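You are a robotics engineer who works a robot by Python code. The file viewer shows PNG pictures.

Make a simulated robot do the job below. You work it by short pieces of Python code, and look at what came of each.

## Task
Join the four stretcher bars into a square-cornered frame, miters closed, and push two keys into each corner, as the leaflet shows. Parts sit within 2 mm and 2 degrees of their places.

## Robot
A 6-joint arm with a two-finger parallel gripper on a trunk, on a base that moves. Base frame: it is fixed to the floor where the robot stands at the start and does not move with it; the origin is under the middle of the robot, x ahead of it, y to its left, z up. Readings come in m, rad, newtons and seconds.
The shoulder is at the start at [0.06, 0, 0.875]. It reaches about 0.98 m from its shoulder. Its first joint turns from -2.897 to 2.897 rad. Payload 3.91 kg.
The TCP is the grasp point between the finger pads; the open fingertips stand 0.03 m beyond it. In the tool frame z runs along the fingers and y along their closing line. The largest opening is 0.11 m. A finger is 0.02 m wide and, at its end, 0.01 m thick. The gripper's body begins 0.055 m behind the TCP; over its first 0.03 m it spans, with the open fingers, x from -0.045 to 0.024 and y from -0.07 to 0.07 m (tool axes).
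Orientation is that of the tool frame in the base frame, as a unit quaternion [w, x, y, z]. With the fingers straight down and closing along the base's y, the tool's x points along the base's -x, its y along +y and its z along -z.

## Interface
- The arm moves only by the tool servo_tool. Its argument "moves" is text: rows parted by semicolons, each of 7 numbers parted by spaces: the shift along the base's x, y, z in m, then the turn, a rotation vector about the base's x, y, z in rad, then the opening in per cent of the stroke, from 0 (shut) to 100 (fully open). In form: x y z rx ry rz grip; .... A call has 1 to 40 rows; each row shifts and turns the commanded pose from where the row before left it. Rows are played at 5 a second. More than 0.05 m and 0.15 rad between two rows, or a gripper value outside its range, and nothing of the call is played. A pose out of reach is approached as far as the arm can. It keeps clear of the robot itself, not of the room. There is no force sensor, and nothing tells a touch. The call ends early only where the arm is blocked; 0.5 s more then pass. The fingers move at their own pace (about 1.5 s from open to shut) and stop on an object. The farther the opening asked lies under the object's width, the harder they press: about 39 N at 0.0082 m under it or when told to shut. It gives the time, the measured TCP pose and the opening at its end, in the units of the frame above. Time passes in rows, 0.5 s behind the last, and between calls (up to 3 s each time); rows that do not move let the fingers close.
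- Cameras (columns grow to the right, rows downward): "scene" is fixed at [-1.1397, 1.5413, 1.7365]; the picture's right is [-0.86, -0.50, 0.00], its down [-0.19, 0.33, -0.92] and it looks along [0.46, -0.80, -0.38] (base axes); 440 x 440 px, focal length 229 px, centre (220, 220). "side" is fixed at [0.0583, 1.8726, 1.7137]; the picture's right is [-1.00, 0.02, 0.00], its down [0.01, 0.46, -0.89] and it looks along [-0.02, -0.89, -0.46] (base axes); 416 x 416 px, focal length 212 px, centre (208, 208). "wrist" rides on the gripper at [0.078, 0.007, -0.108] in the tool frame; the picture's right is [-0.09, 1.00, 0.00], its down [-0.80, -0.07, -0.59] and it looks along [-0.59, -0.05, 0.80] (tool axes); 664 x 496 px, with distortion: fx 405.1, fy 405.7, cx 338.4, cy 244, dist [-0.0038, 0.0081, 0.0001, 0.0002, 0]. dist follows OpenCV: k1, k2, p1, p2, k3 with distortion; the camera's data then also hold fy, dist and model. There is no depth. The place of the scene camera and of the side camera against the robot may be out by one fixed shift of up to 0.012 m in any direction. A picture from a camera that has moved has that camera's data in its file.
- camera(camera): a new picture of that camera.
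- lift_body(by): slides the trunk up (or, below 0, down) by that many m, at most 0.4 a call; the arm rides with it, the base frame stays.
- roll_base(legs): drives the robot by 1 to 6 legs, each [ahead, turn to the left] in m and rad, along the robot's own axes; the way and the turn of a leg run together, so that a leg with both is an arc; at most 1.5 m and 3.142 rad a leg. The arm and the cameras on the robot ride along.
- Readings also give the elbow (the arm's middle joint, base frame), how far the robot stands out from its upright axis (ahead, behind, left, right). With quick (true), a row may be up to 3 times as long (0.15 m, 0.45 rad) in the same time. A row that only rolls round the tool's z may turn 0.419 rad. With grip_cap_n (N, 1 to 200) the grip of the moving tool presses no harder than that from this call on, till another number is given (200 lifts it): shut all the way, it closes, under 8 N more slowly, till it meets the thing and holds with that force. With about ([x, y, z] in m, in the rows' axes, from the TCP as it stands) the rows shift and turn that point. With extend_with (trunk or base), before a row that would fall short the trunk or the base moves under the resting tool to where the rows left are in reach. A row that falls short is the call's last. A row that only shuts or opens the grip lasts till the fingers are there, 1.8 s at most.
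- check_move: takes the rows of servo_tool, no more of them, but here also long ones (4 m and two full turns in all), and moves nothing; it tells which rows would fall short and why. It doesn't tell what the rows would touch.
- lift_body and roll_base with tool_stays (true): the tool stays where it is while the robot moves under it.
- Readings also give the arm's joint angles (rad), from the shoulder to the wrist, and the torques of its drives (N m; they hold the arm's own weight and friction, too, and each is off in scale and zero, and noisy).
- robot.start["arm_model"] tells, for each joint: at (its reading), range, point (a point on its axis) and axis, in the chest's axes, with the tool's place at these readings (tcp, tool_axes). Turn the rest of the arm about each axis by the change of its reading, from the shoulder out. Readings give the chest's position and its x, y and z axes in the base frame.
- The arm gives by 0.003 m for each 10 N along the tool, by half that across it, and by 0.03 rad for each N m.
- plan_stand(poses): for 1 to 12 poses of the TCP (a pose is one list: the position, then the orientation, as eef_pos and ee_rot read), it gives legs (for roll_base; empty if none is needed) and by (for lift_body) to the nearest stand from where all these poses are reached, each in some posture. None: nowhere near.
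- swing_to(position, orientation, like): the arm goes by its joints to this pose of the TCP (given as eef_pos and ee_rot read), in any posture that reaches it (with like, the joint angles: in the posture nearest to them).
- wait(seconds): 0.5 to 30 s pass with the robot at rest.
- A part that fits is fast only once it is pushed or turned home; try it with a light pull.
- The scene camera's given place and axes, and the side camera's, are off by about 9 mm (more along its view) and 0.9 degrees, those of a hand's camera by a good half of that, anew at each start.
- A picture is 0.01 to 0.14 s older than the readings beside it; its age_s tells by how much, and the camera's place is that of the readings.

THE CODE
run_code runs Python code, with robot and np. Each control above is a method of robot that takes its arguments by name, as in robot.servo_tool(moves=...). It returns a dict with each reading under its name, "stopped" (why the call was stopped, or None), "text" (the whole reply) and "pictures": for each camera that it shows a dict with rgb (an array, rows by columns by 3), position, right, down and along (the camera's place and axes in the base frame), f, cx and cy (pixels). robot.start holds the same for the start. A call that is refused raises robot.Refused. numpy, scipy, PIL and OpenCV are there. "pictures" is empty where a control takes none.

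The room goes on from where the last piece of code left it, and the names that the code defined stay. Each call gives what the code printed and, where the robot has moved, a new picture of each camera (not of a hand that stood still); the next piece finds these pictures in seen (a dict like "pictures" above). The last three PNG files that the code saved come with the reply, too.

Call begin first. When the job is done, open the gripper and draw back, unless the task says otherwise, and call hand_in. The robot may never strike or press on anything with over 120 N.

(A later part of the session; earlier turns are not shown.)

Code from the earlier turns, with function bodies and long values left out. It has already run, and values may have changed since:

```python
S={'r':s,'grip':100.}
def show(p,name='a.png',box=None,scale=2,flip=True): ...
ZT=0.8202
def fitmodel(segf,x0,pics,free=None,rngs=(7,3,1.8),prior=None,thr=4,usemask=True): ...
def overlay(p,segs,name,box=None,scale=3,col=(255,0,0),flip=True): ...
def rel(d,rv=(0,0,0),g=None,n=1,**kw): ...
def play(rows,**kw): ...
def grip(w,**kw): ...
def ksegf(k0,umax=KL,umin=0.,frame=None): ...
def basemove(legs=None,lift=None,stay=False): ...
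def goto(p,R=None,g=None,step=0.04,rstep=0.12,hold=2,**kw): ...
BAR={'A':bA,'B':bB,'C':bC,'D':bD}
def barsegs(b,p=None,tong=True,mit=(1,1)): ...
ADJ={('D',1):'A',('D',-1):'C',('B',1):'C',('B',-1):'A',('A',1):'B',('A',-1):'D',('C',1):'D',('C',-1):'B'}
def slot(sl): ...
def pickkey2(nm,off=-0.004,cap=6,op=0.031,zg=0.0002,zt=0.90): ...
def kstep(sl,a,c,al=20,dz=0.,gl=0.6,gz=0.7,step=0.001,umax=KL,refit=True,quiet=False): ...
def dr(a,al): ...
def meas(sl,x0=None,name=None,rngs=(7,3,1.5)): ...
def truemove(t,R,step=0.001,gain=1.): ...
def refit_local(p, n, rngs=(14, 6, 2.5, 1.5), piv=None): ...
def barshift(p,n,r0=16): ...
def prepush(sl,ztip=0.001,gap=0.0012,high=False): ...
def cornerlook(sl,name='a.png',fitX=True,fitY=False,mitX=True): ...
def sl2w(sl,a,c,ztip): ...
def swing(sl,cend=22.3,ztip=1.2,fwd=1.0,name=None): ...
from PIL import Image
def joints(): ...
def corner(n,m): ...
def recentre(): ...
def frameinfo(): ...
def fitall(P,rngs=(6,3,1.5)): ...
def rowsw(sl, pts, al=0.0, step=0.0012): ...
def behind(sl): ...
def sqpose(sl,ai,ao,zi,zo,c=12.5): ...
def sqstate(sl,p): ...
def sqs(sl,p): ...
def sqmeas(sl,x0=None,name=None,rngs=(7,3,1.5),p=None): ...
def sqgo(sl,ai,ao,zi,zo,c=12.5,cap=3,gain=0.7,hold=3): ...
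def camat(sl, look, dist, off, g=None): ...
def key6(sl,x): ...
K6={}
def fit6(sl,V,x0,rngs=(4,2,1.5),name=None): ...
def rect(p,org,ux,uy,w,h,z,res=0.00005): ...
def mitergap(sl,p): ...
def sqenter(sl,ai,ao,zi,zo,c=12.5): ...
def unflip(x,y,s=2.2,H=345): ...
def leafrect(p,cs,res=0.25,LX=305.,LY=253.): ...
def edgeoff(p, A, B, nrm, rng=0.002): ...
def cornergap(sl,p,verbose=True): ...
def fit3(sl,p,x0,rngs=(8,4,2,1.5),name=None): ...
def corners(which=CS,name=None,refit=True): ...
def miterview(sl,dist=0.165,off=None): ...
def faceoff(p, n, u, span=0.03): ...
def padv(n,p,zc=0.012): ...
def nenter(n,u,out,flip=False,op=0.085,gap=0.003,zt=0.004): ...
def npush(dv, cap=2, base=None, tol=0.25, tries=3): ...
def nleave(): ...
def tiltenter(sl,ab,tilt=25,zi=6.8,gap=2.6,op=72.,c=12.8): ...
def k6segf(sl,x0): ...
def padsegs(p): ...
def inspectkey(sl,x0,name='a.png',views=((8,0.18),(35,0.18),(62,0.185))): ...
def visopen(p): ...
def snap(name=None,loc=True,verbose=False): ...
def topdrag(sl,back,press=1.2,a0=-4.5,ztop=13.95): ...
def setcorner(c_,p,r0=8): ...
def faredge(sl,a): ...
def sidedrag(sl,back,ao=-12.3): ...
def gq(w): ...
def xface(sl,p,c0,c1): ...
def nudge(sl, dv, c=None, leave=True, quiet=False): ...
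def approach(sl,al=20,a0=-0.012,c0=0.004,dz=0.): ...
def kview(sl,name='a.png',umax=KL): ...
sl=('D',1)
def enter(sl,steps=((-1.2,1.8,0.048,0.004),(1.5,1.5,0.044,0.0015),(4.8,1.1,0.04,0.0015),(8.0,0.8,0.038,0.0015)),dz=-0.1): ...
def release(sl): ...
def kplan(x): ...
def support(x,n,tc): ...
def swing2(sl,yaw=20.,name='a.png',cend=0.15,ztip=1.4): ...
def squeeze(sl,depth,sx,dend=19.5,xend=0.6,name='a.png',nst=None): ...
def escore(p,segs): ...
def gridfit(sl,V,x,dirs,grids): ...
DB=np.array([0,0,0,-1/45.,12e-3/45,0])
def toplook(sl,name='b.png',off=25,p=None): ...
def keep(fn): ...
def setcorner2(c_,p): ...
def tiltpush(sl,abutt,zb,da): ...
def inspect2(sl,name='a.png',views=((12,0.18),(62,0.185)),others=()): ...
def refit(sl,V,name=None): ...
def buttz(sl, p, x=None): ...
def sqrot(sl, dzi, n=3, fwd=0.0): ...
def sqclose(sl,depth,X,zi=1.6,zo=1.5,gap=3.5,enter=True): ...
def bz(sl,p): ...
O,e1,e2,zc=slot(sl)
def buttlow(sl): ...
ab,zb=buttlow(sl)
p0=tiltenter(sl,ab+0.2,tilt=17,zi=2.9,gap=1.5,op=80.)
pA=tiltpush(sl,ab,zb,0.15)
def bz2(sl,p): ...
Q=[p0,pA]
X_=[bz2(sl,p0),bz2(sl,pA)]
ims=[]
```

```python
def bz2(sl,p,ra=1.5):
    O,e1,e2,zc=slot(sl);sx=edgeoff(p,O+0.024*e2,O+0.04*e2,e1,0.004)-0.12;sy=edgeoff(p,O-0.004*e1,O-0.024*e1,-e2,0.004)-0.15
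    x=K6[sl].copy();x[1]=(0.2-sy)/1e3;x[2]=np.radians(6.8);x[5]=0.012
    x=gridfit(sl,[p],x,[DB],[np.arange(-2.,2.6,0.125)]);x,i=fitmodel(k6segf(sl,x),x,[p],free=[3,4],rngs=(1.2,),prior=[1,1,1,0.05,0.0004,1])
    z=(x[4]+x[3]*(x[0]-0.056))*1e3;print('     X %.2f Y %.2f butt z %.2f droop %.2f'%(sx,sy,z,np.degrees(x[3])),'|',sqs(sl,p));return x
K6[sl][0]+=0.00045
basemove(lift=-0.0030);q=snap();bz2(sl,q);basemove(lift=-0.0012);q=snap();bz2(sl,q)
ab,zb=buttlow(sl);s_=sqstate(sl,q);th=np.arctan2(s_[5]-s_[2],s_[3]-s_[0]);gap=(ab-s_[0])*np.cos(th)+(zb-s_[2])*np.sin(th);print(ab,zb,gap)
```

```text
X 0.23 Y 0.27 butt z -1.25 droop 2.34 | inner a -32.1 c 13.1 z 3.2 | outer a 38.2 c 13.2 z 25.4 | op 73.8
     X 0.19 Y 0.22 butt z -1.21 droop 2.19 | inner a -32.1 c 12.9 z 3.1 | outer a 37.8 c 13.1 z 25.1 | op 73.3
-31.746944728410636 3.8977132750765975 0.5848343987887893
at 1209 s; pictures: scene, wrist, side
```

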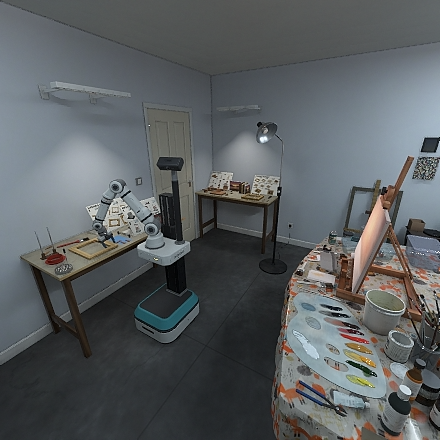

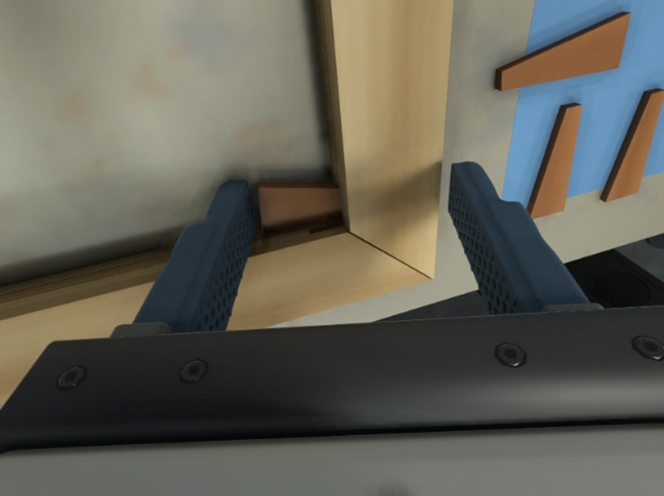

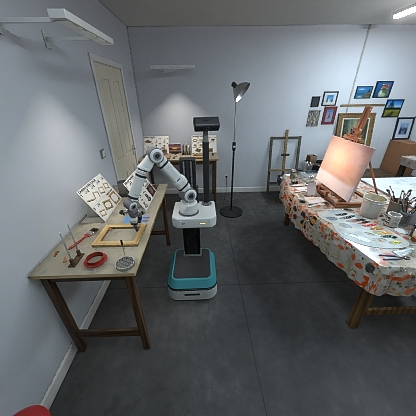

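```python
basemove(lift=0.0042);grip(0.082);rel(np.r_[-e1*0.002,0.035],n=3)
nudge(('A',-1),-0.45)
V=inspect2(sl,None)
ab,zb=buttlow(sl);p=sqenter(sl,ab-3.5,ab-3.5+84,1.5,1.5);O,e1,e2,zc=slot(sl)
s_=sqstate(sl,p);w=gq(p['open']*1e3-2*(ab-s_[0]-0.45));grip(w/1e3,grip_cap_n=200);pA=snap();bz2(sl,pA)
play(rowsw(sl,[(2.2,0,2.4)],step=0.0008));pB=snap();bz2(sl,pB)
grip(w/1e3+0.005);pC=snap();bz2(sl,pC)
ims=[overlay(q,[],None,box=(200,150,400,250),scale=5) for q in(pA,pB,pC)];Image.fromarray(np.vstack(ims)).save('b.png')
```

```text
nudge ('A', -1) want -0.37 at the finger, moved -0.34; op 83.4/83.7 10
('D', 1) X in/out 0.06 -0.09  Y in/out 0.10 -0.04 line [-0.64 -0.65 -0.73] gap [0.76 0.63 0.54] => D out by 1.40, A out by -0.50
  X [-0.08, -0.0] Y [0.12, 0.57] [25, 20]
('D', 1) tip a 24.14 c 0.12 ang 6.81 droop 1.59 dz -0.28 roll 0.81 | near butt a -32.25 c 0.15 180 0.16 sd [0.07 0.22 5.13 4.92 0.09 3.08]
     X 0.06 Y 0.05 butt z -0.88 droop 1.83 | inner a -32.1 c 12.4 z 1.3 | outer a 44.9 c 12.2 z 1.2 | op 77.0
     X 0.29 Y 0.19 butt z -1.59 droop 2.01 | inner a -30.4 c 13.4 z 3.9 | outer a 46.7 c 13.2 z 3.8 | op 77.1
     X 0.31 Y 0.24 butt z -1.53 droop 1.75 | inner a -33.0 c 13.5 z 3.8 | outer a 49.3 c 13.3 z 3.7 | op 82.3
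at 1243 s; pictures: scene, wrist, side, b.png
```

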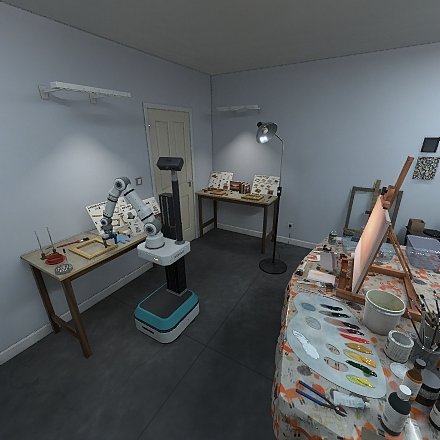

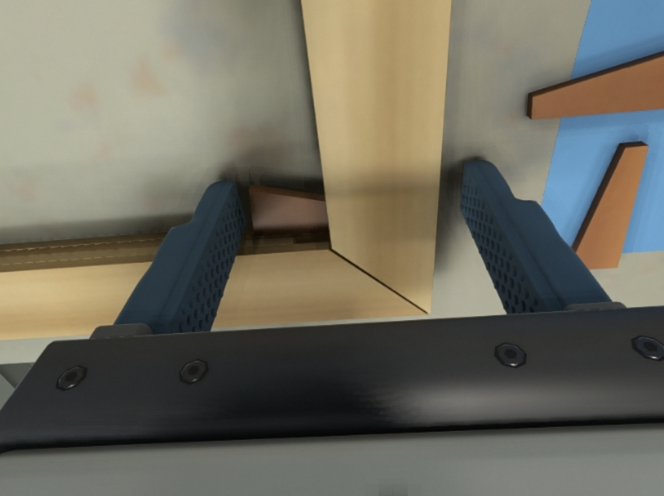

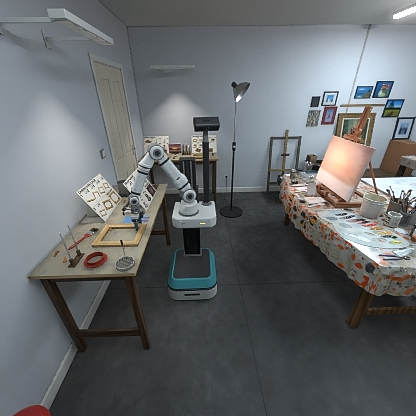

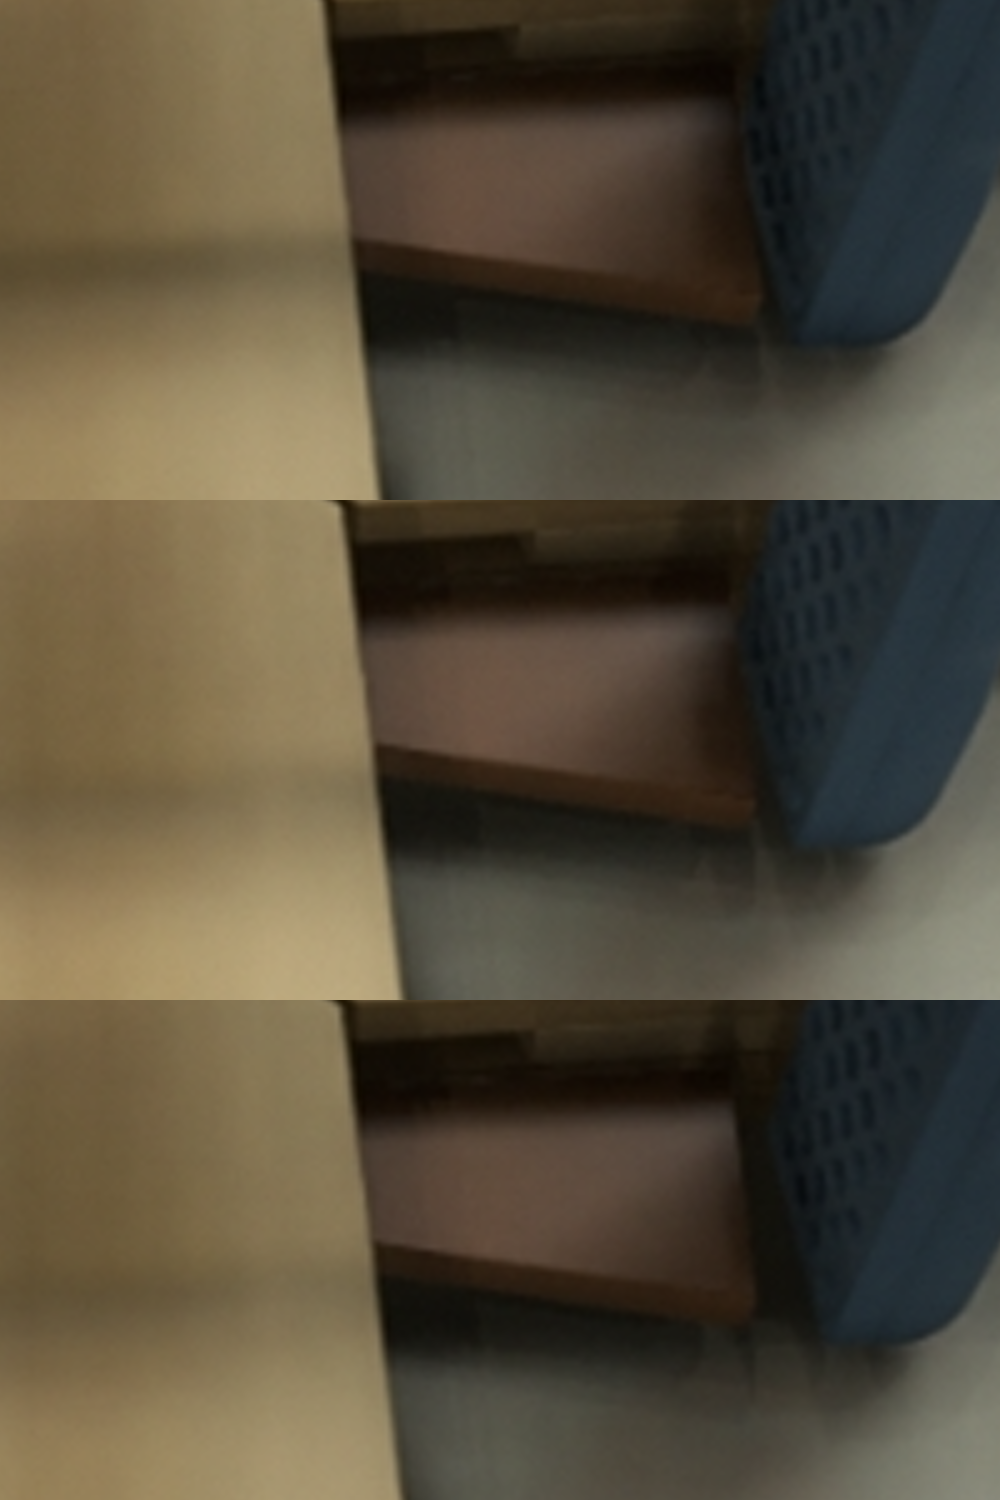

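```python
rel((0,0,0.035),n=3);K6[sl][0]=0.0258;V=inspect2(sl)
g=corners([sl],None,refit=False)
```

```text
('D', 1) X in/out -0.02 -0.16  Y in/out 0.16 -0.03 line [-0.62 -0.65 -0.7 ] gap [1.11 1.01 0.96] => D out by 1.66, A out by -0.20
  X [-0.16, -0.05] Y [0.17, 0.28] [26, 18]
('D', 1) tip a 25.21 c 0.24 ang 6.63 droop 2.10 dz -0.27 roll 1.12 | near butt a -31.18 c 0.10 170 0.19 sd [0.1  0.22 5.25 5.5  0.1  3.24]
('D', 1) X in/out -0.07 -0.24  Y in/out 0.03 -0.01 line [-0.44 -0.48 -0.51] gap [1.07 1.01 0.99] => D out by 1.39, A out by 0.05
at 1253 s; pictures: scene, wrist, side, a.png
```

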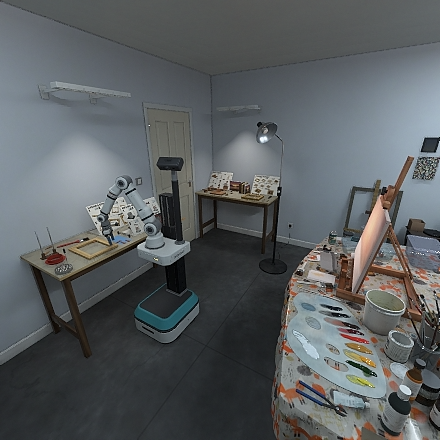

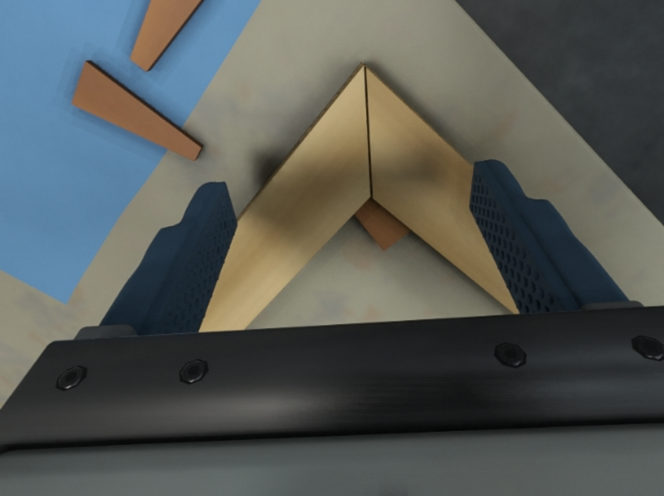

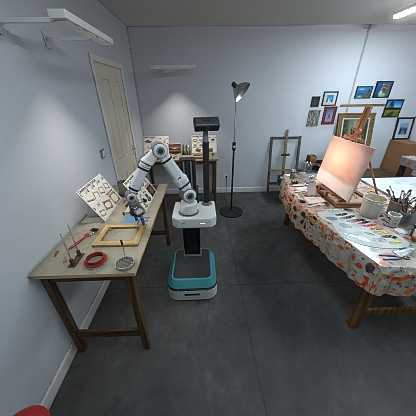

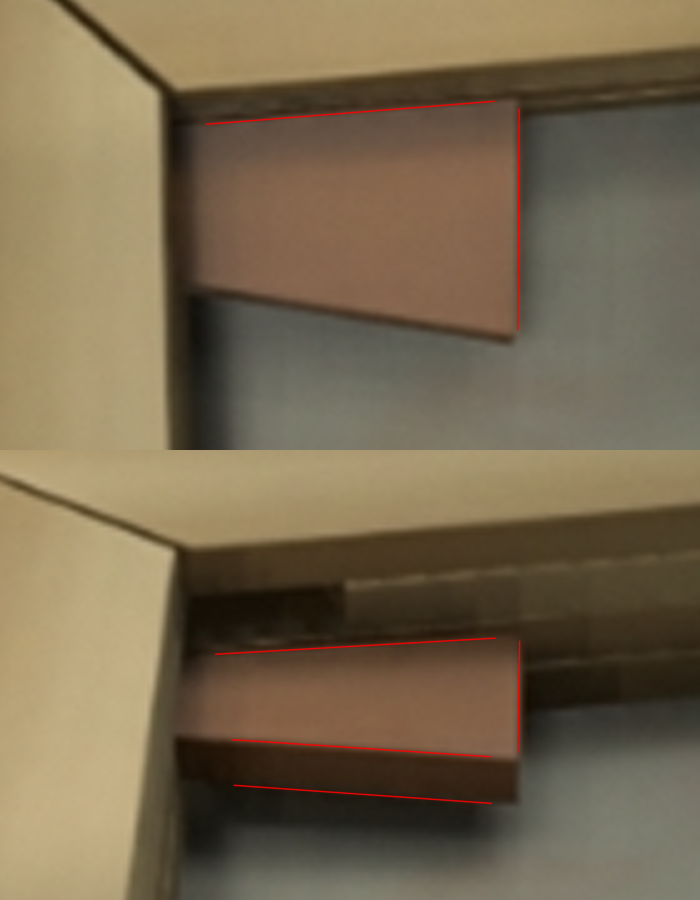

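```python
def sidedrag(sl,back,ao=-12.3):
    O,e1,e2,zc=slot(sl);ce=faredge(sl,ao)
    p=sqenter(sl,ao-80,ao,2.2,2.2,c=ce+12.5)
    for it in range(4):
        s_=sqstate(sl,p);e=s_[4]-10-faredge(sl,s_[3]);print('  ',sqs(sl,p),'edge gap %.2f'%e)
        if e<0.45: break
        rel(np.r_[-e2*(e-0.1)/1000,0]+np.r_[e1*(ao-s_[3])/1000*0.5,0],n=2 if e>1.5 else 1);p=snap()
    tr=max(e,0)/0.24+back;grip(p['open']-2*tr/1000-0.001,grip_cap_n=8);p=snap();print('  ',sqs(sl,p),'X %.2f Y %.2f'%(barshift(p,sl[0]),barshift(p,ADJ[sl])))
    rel(np.r_[e2*0.004,0.001],n=2);rel((0,0,0.035),n=3);return p
goto([0.60,0.57,0.92],hold=0)
p=sidedrag(sl,5.5);K6[sl][0]=0.0232;V=inspect2(sl)
```

```text
inner a -92.3 c 29.4 z 2.6 | outer a -12.1 c 30.0 z 2.7 | op 80.2 edge gap 3.10
   inner a -91.9 c 26.1 z 2.3 | outer a -11.7 c 26.6 z 2.4 | op 80.2 edge gap -0.27
   inner a -86.9 c 26.1 z 1.6 | outer a -16.7 c 26.5 z 1.9 | op 70.2 X 0.20 Y 1.27
('D', 1) X in/out -0.15 0.08  Y in/out 0.29 0.09 line [-0.27 -0.2  -0.14] gap [1.85 1.94 1.93] => D out by 1.64, A out by 1.06
  X [-0.1, 0.06] Y [0.32, 0.58] [29, 17]
('D', 1) tip a 22.45 c -0.02 ang 6.90 droop 2.08 dz -0.33 roll 1.02 | near butt a -33.94 c 0.10 180 0.17 sd [0.06 0.2  4.75 5.   0.1  3.25]
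at 1270 s; pictures: scene, wrist, side, a.png
```

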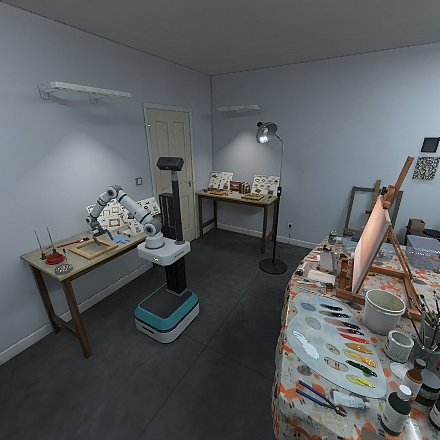

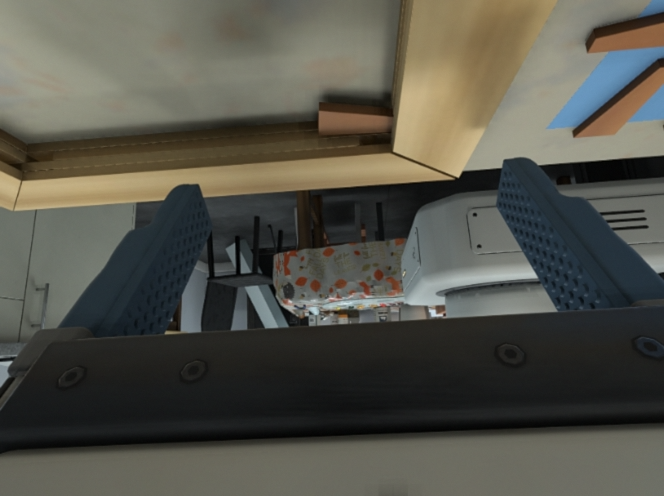

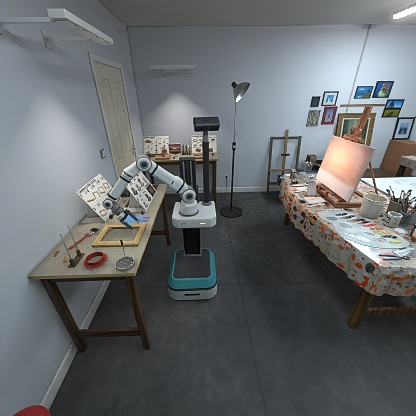

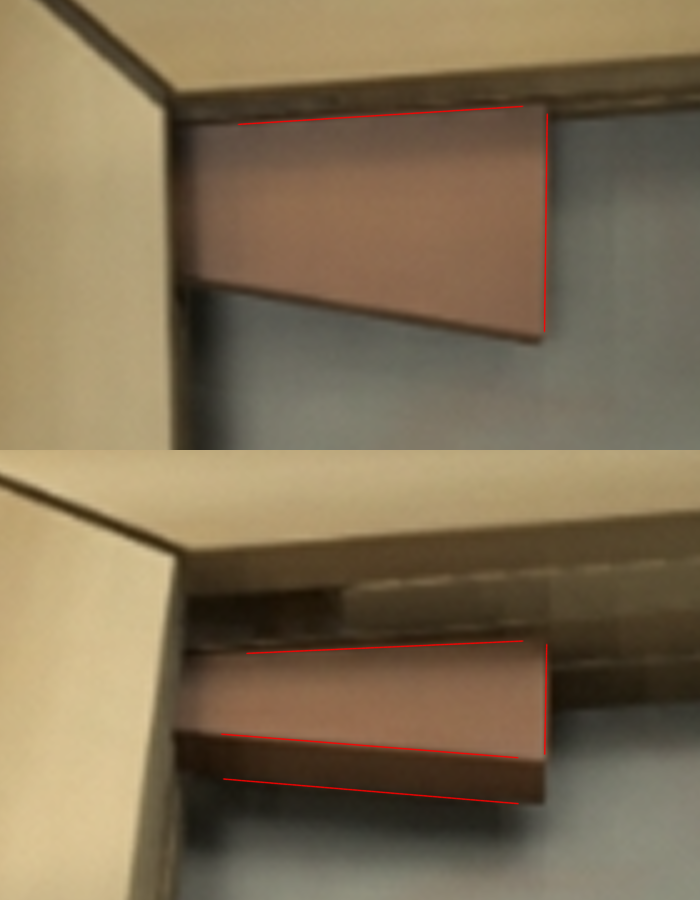

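```python
import inspect
goto([S['cp'][0],S['cp'][1],0.91],step=0.012,hold=0)
p=nudge(('D',1),-1.3)
p=nudge(('A',-1),-0.75)
V=inspect2(('D',1))
```

```text
nudge ('D', 1) want -1.11 at the finger, moved -1.79; op 78.5/77.7 24
  nudge ('A', -1) want -0.62 at the finger, moved -0.79; op 83.4/83.2 11
('D', 1) X in/out 0.07 -0.24  Y in/out 0.07 -0.13 line [0.21 0.19 0.07] gap [0.62 0.53 0.33] => D out by 0.12, A out by 0.57
  X [-0.02, 0.08] Y [0.08, 0.53] [26, 15]
('D', 1) tip a 22.19 c 0.23 ang 7.23 droop 2.00 dz -0.38 roll 0.85 | near butt a -34.20 c 0.68 190 0.15 sd [0.06 0.15 3.75 4.45 0.08 3.21]
at 1301 s; pictures: scene, wrist, side, a.png
```

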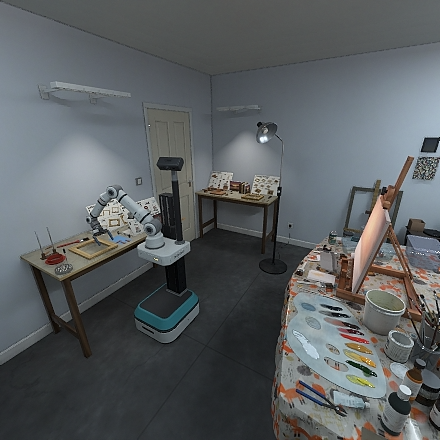

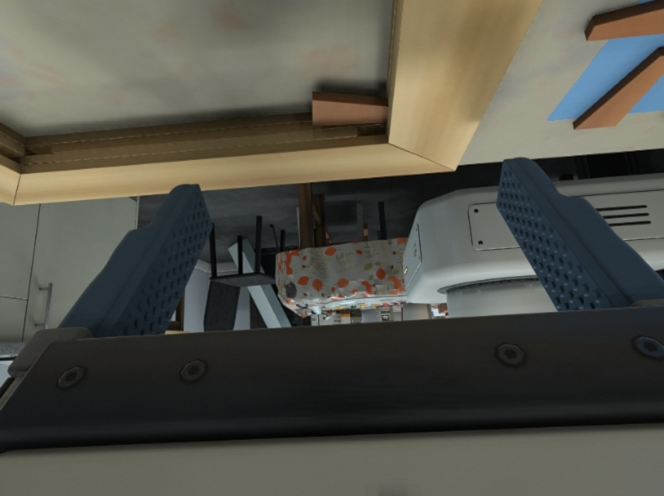

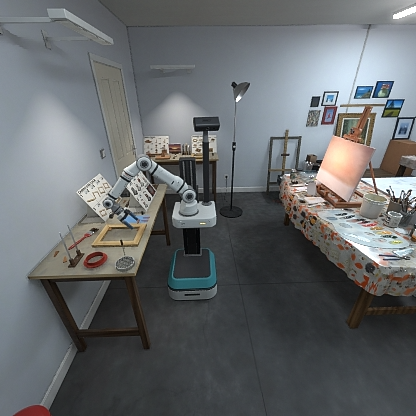

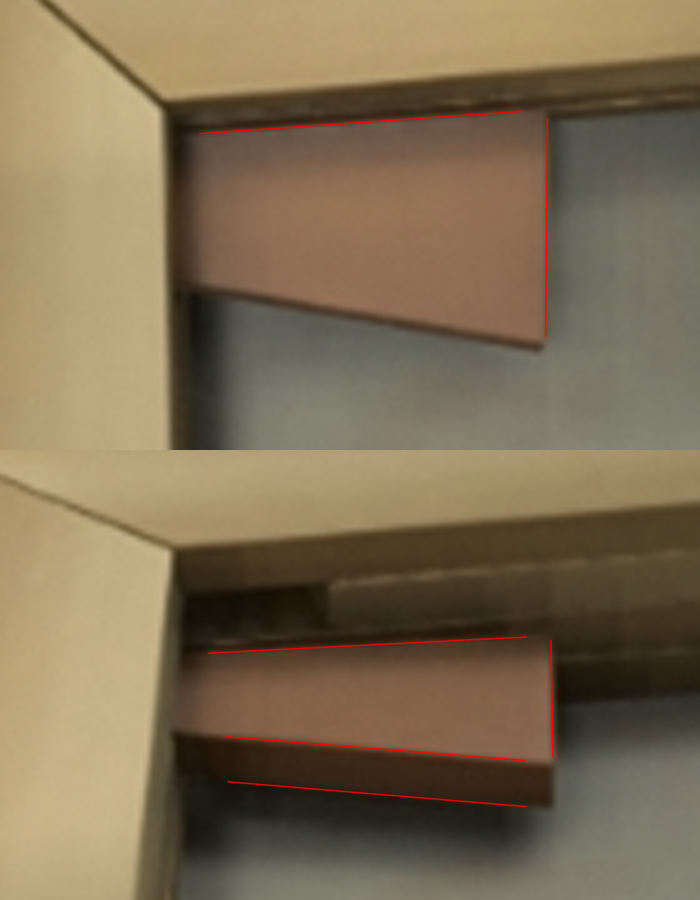

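```python
sl=('D',1)
p=sqclose(sl,23.6,0.15)
print('X',barshift(p,'D',r0=12),'Y',barshift(p,'A',r0=6))
show(p,'b.png',box=(150,60,560,330),scale=3.2)
grip(p['open']+0.008,grip_cap_n=200);rel((0,0,0.035),n=3)
V=inspect2(sl)
```

```text
open  inner a -38.0 c 13.1 z 2.1 | outer a 43.5 c 12.8 z 1.6 | op 81.5
  shut  inner a -33.0 c 12.1 z 1.8 | outer a 37.9 c 12.2 z 1.8 | op 70.9 asked 70.6
X -0.17488937981676805 Y 0.23585414498796547
('D', 1) X in/out -0.11 -0.46  Y in/out 0.17 -0.01 line [0.31 0.28 0.18] gap [0.61 0.52 0.33] => D out by -0.02, A out by 0.71
  X [-0.22, -0.07] Y [0.15, 0.5] [29, 17]
('D', 1) tip a 24.21 c 0.46 ang 6.65 droop 2.02 dz -0.36 roll 0.89 | near butt a -32.18 c 0.35 180 0.14 sd [0.07 0.18 4.34 4.76 0.09 3.12]
at 1312 s; pictures: scene, wrist, side, b.png, a.png
```

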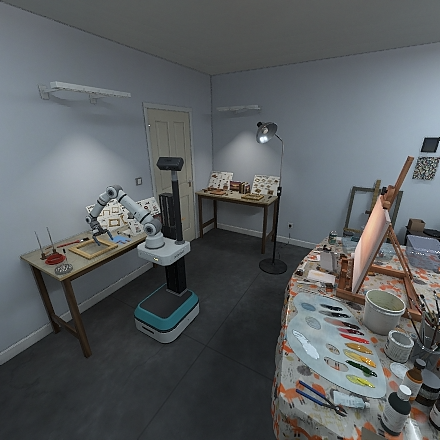

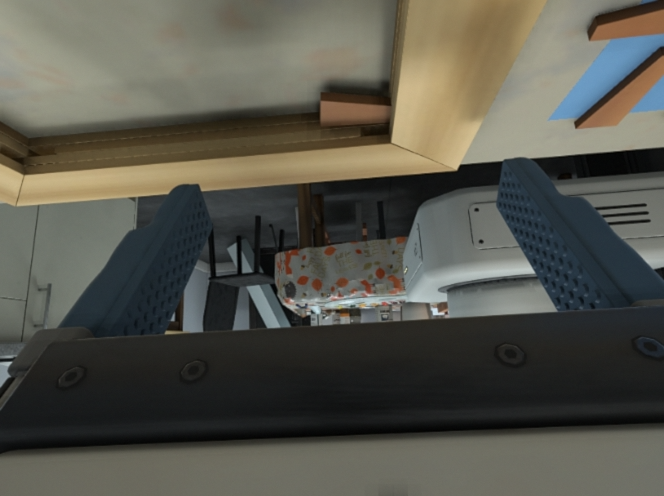

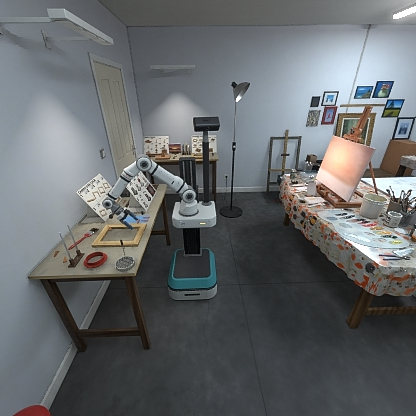

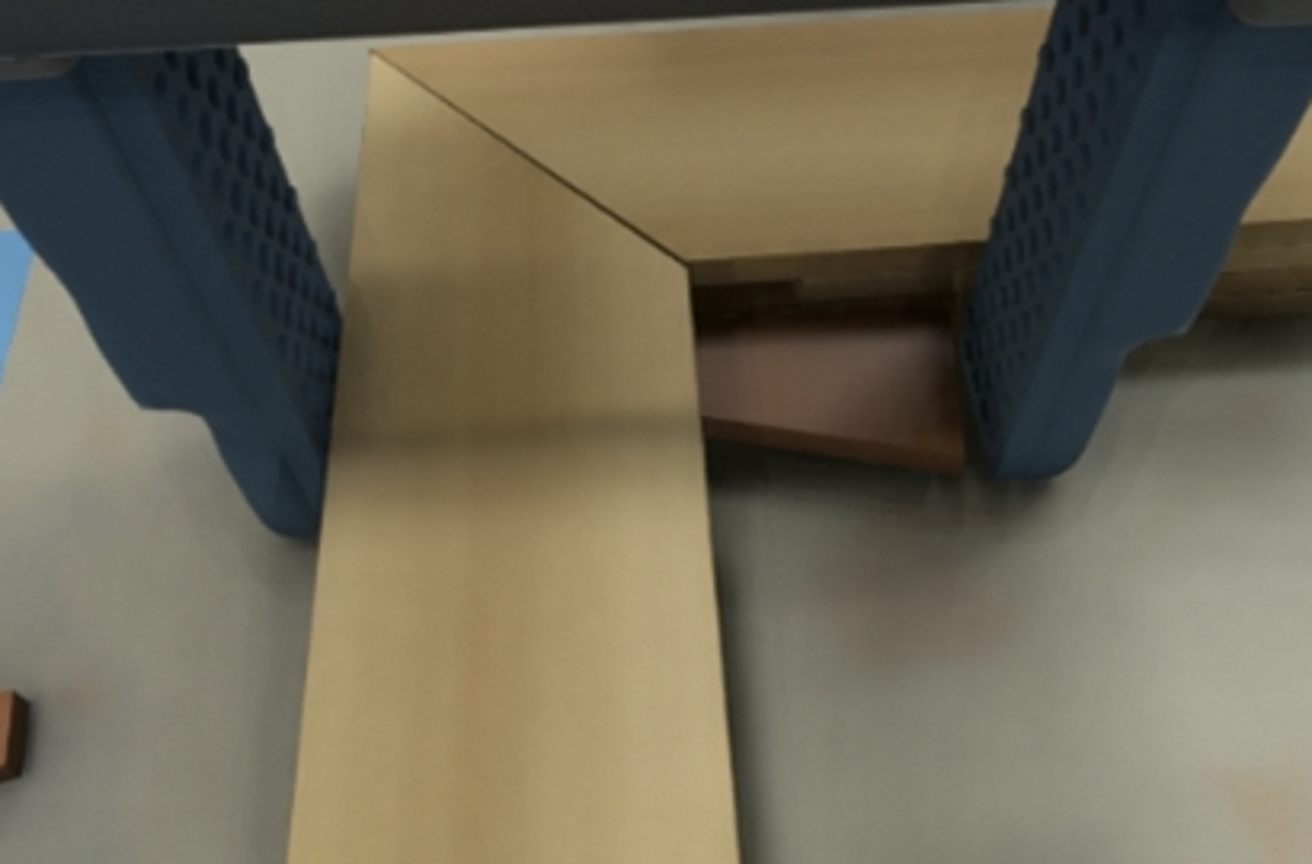

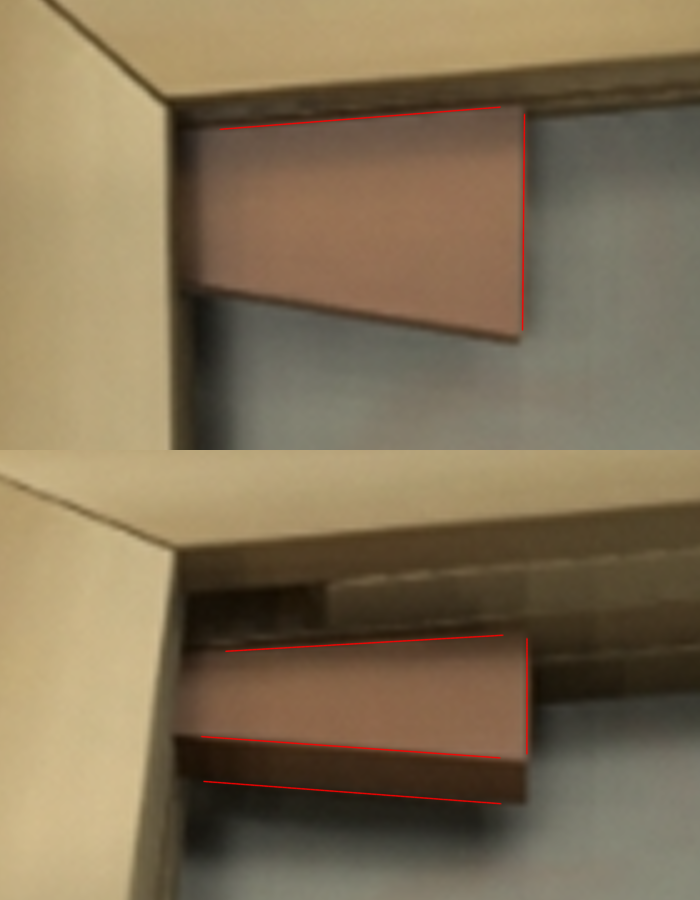

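```python
goto([S['cp'][0],S['cp'][1],0.91],step=0.012,hold=0)
print(ADJ)
p=pickkey2('b',zg=0.0005)
overlay(p,ksegf(S['kraw'],frame='tool')(S['kraw'],p),'a.png',box=(250,190,450,335),scale=6)
```

```text
{('D', 1): 'A', ('D', -1): 'C', ('B', 1): 'C', ('B', -1): 'A', ('A', 1): 'B', ('A', -1): 'D', ('C', 1): 'D', ('C', -1): 'B'}
pre [  3.32   0.72 -28.09][-0.22 -0.29  0.1 ] free [  3.35   0.71 -28.09][-0.22 -0.63  0.1 ] z 0.92 75 0.09
held [  3.07   0.26 -27.97][-3.22 -0.51  0.1 ] 75 0.1 0.02
at 1325 s; pictures: scene, wrist, side, a.png
```

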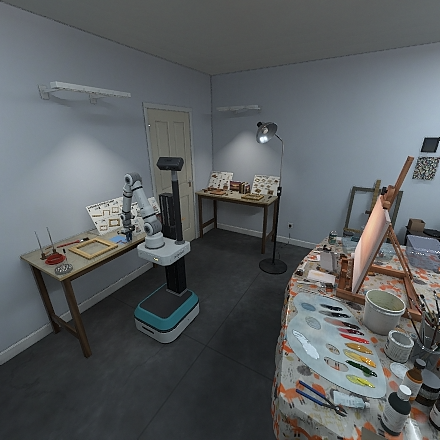

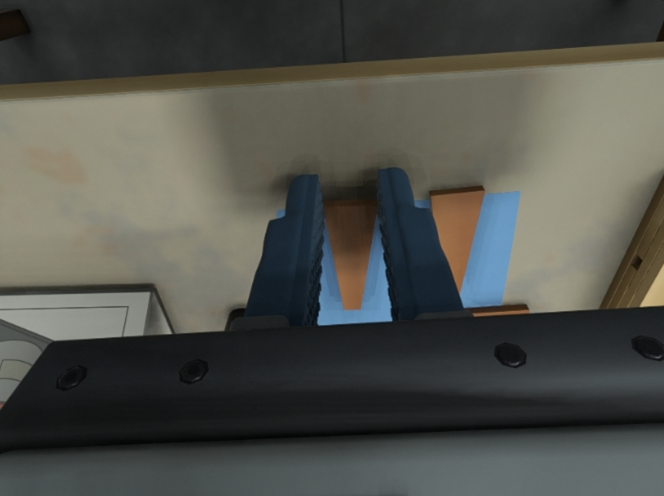

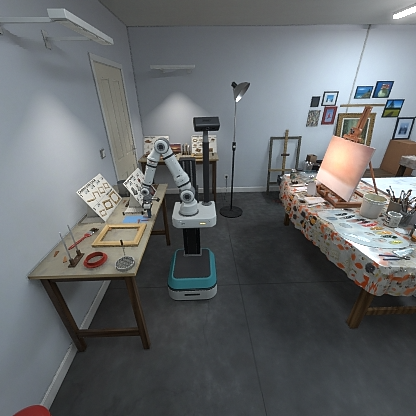

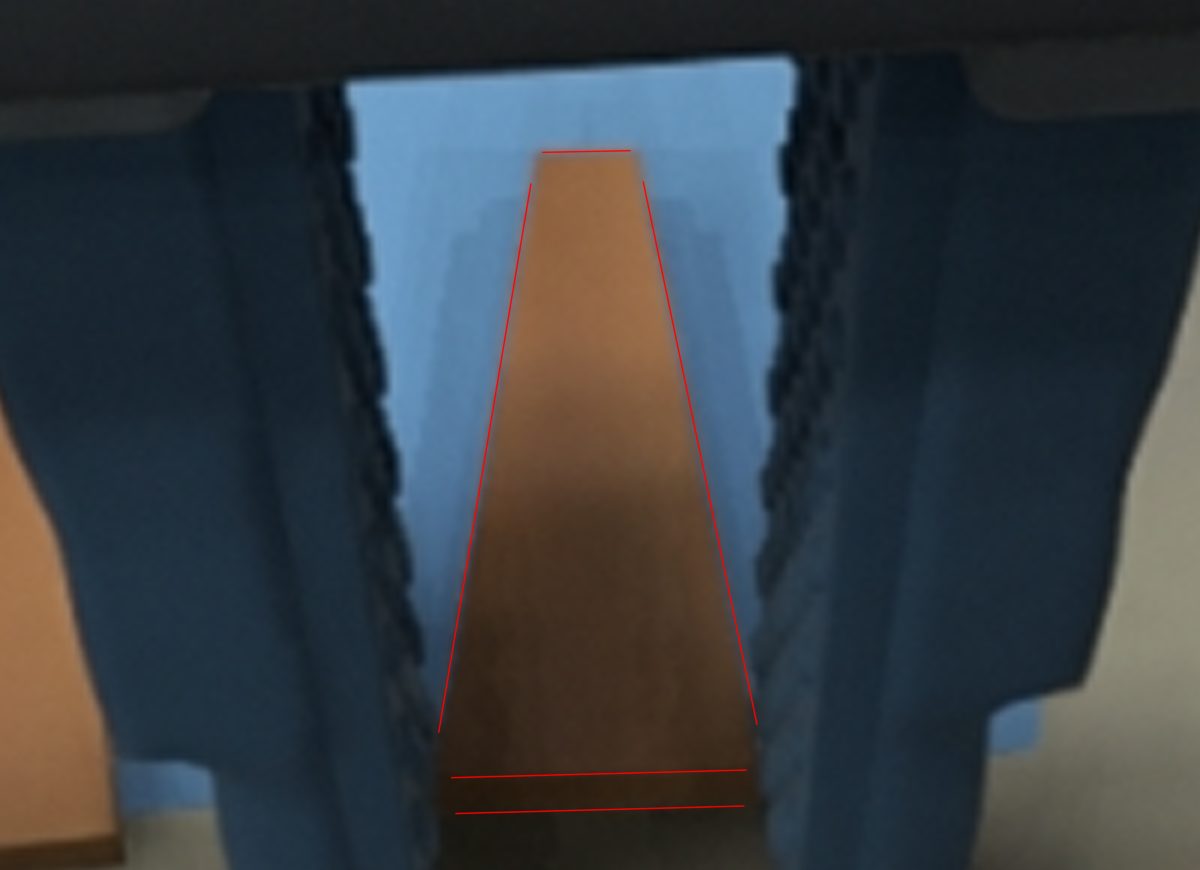

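```python
sl=('B',-1)
p=approach(sl)
kstep(sl,-8,2.8,dz=-0.1);kstep(sl,-4.5,2.0,dz=-0.1)
kview(sl)
```

```text
tip a -12.6 c 4.8 ang 19.8 dz 0.41 | butt a -67.5 c 17.5 dz 0.76 | X 0.10 Y -0.00 pitch -0.27 17 q7 -1.358
tip a -7.5 c 3.5 ang 19.8 dz 0.42 | butt a -62.5 c 16.1 dz 0.76 | X 0.10 Y -0.05 | pitch -0.28 yaw -3.47 x 3.09
tip a -4.3 c 2.5 ang 19.7 dz -1.21 | butt a -59.2 c 15.1 dz -0.78 | X 0.16 Y 0.04 | pitch -0.36 yaw -3.48 x 3.09
at 1335 s; pictures: scene, wrist, side, a.png
```

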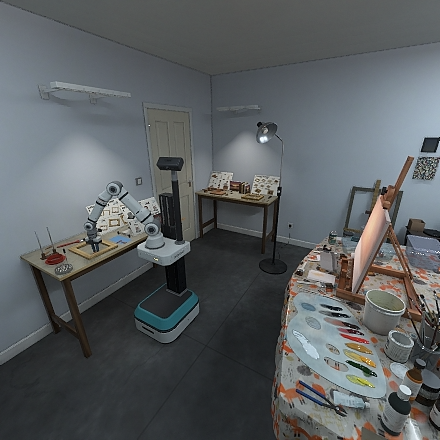

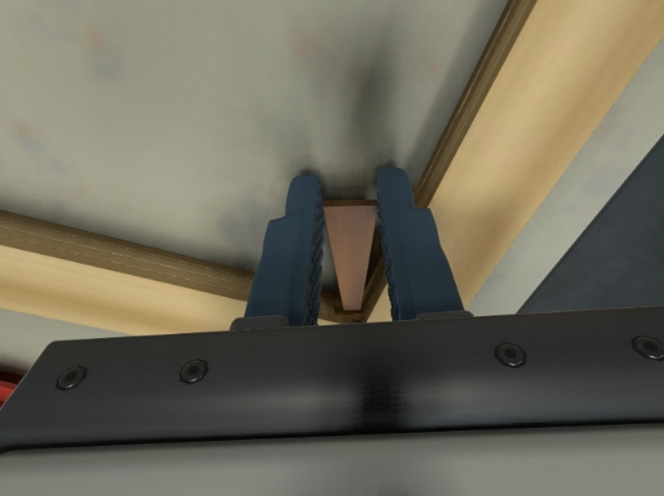

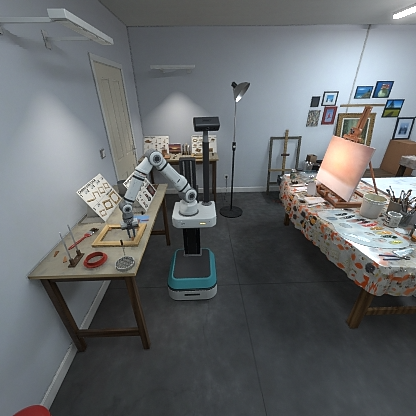

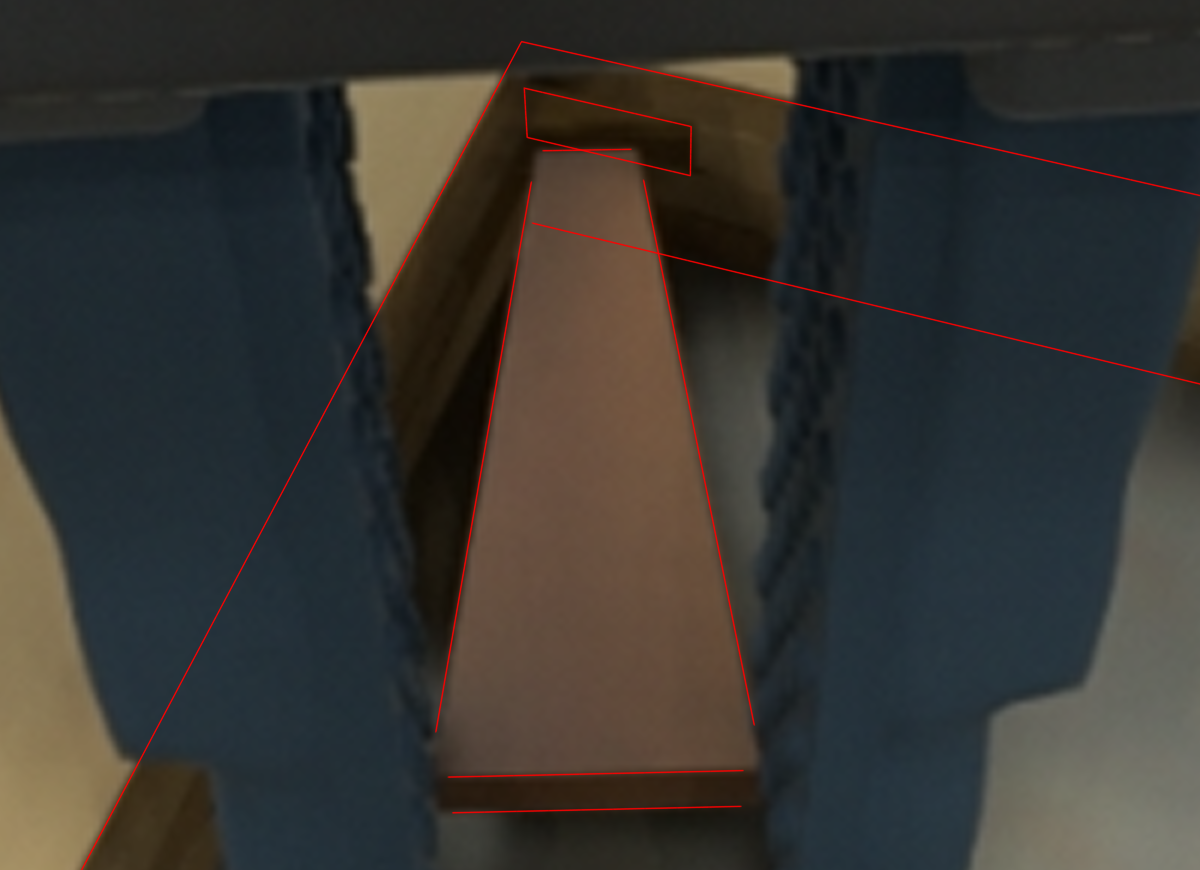

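```python
grip(0,grip_cap_n=2)
for i in range(3):
    v,sx,sy=kstep(sl,-3.3,2.0,dz=-0.1,gz=0.6)
    if abs(v[3]+0.1)<0.3: break
```

```text
tip a -3.3 c 2.0 ang 19.8 dz -0.03 | butt a -58.2 c 14.7 dz 0.53 | X 0.15 Y 0.10 | pitch -0.37 yaw -3.47 x 3.09
at 1337 s; pictures: scene, wrist, side
```

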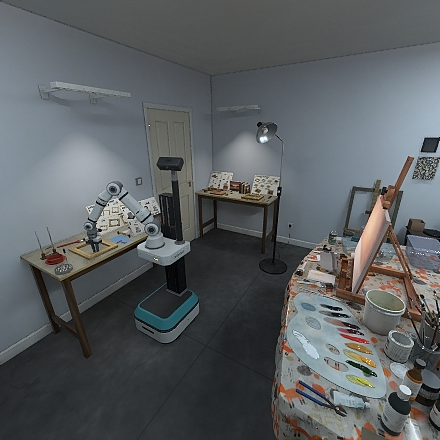

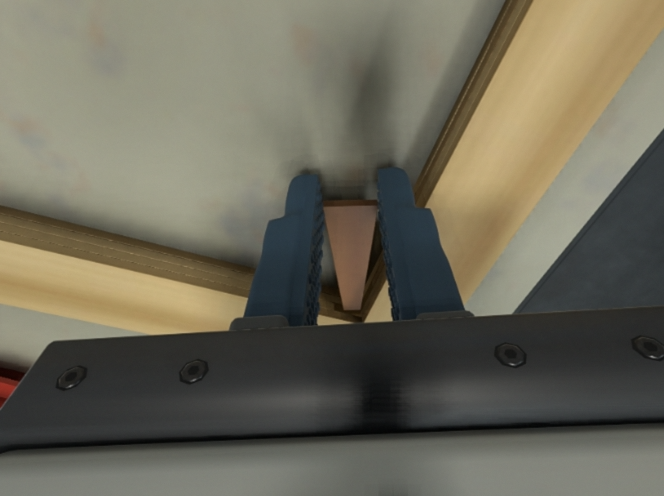

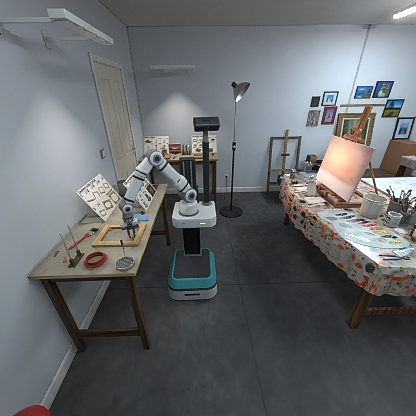

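```python
ok=enter(sl,dz=-0.15)
kview(sl,umax=0.038)
```

```text
tip a -0.7 c 2.0 ang 19.7 dz -0.08 | butt a -55.7 c 14.6 dz 0.47 | X 0.15 Y 0.11 | pitch -0.37 yaw -3.51 x 3.08
tip a 0.9 c 2.2 ang 19.7 dz -0.31 | butt a -54.1 c 14.8 dz 0.17 | X 0.17 Y 0.06 | pitch -0.37 yaw -3.52 x 3.08
tip a 4.7 c 1.3 ang 19.7 dz 0.24 | butt a -50.3 c 13.9 dz 0.73 | X 0.18 Y 0.14 | pitch -0.37 yaw -3.51 x 3.07
tip a 8.4 c 0.4 ang 19.7 dz -0.22 | butt a -46.5 c 13.0 dz 0.31 | X 0.21 Y 0.16 | pitch -0.37 yaw -3.53 x 3.07
at 1340 s; pictures: scene, wrist, side, a.png
```

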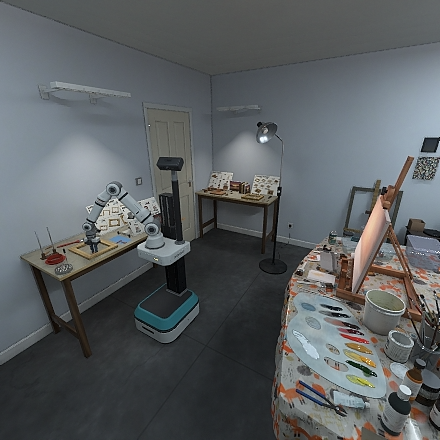

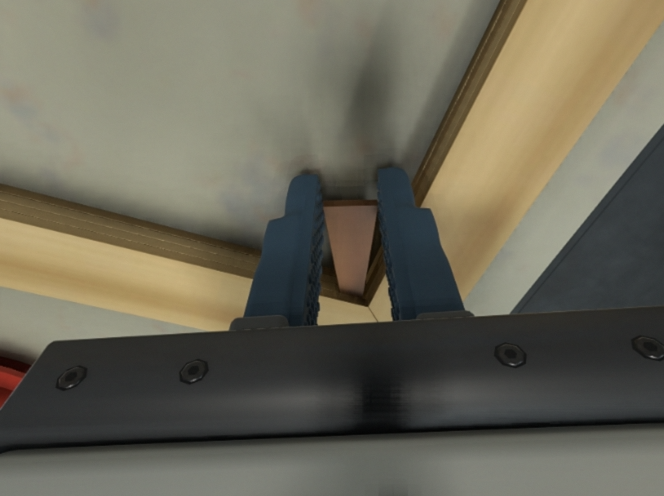

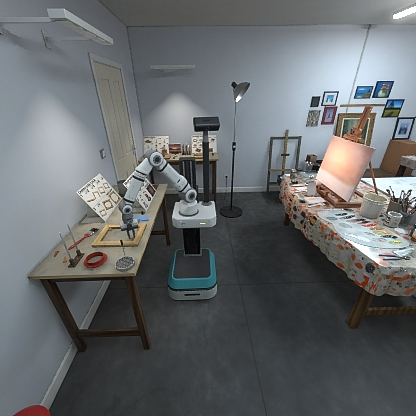

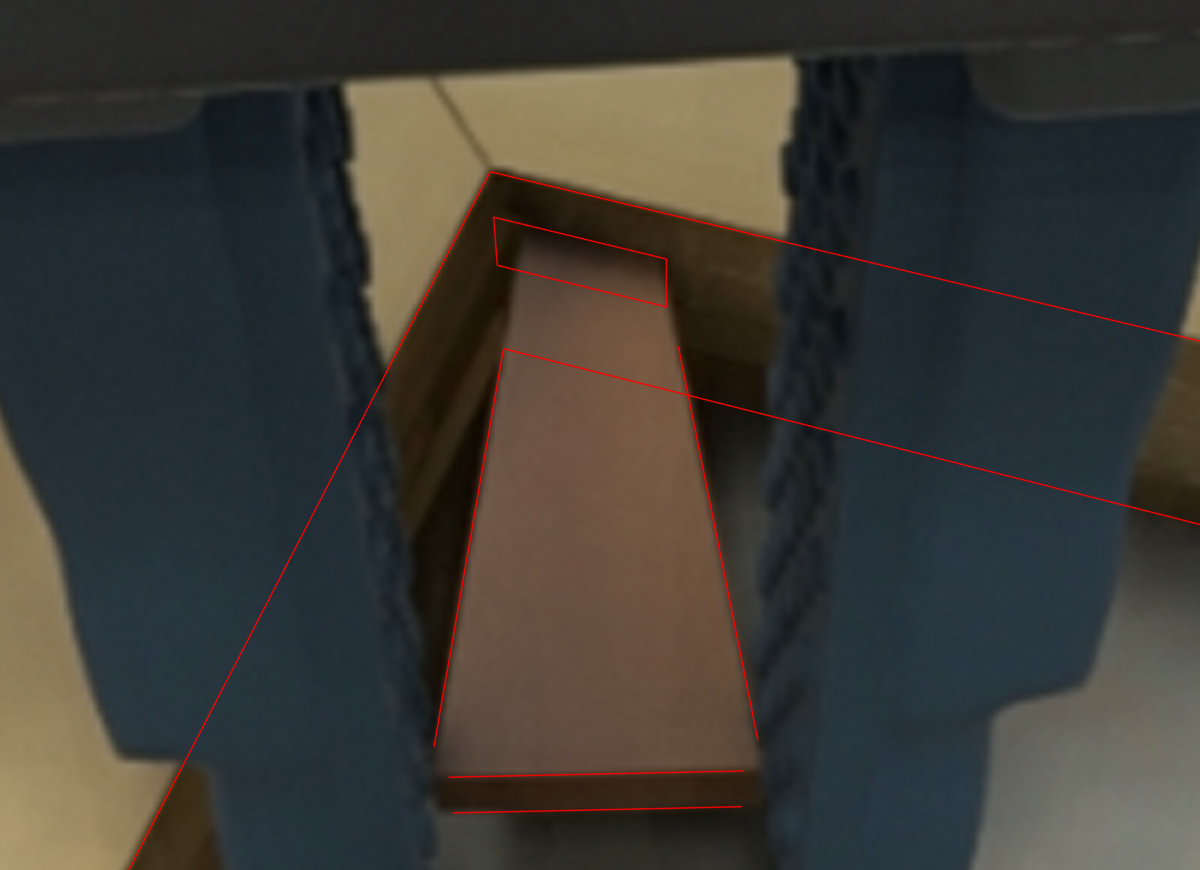

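```python
p,sx=release(sl)
print(K6[sl],sx)
def relfit(sl,p,name='a.png'):
    x=K6[sl].copy();x,i=fitmodel(k6segf(sl,x),x,[p],free=[0,1,2],rngs=(4,2,1.5),prior=[0.002,0.002,0.05,0.06,0.001,0.03])
    print('  released: a %.2f c %.2f ang %.2f droop %.1f'%(x[0]*1e3,x[1]*1e3,np.degrees(x[2]),np.degrees(x[3])),i['n'],i['med']);K6[sl]=x
    overlay(p,k6segf(sl,x)(x,p),name,box=(250,190,450,335),scale=5)
relfit(sl,p)
```

```text
[ 0.0084  0.0004  0.3438  0.0879 -0.0006  0.    ] 0.21338357601474817
  released: a 7.01 c -0.51 ang 20.75 droop 5.0 14 0.16
at 1343 s; pictures: scene, wrist, side, a.png
```

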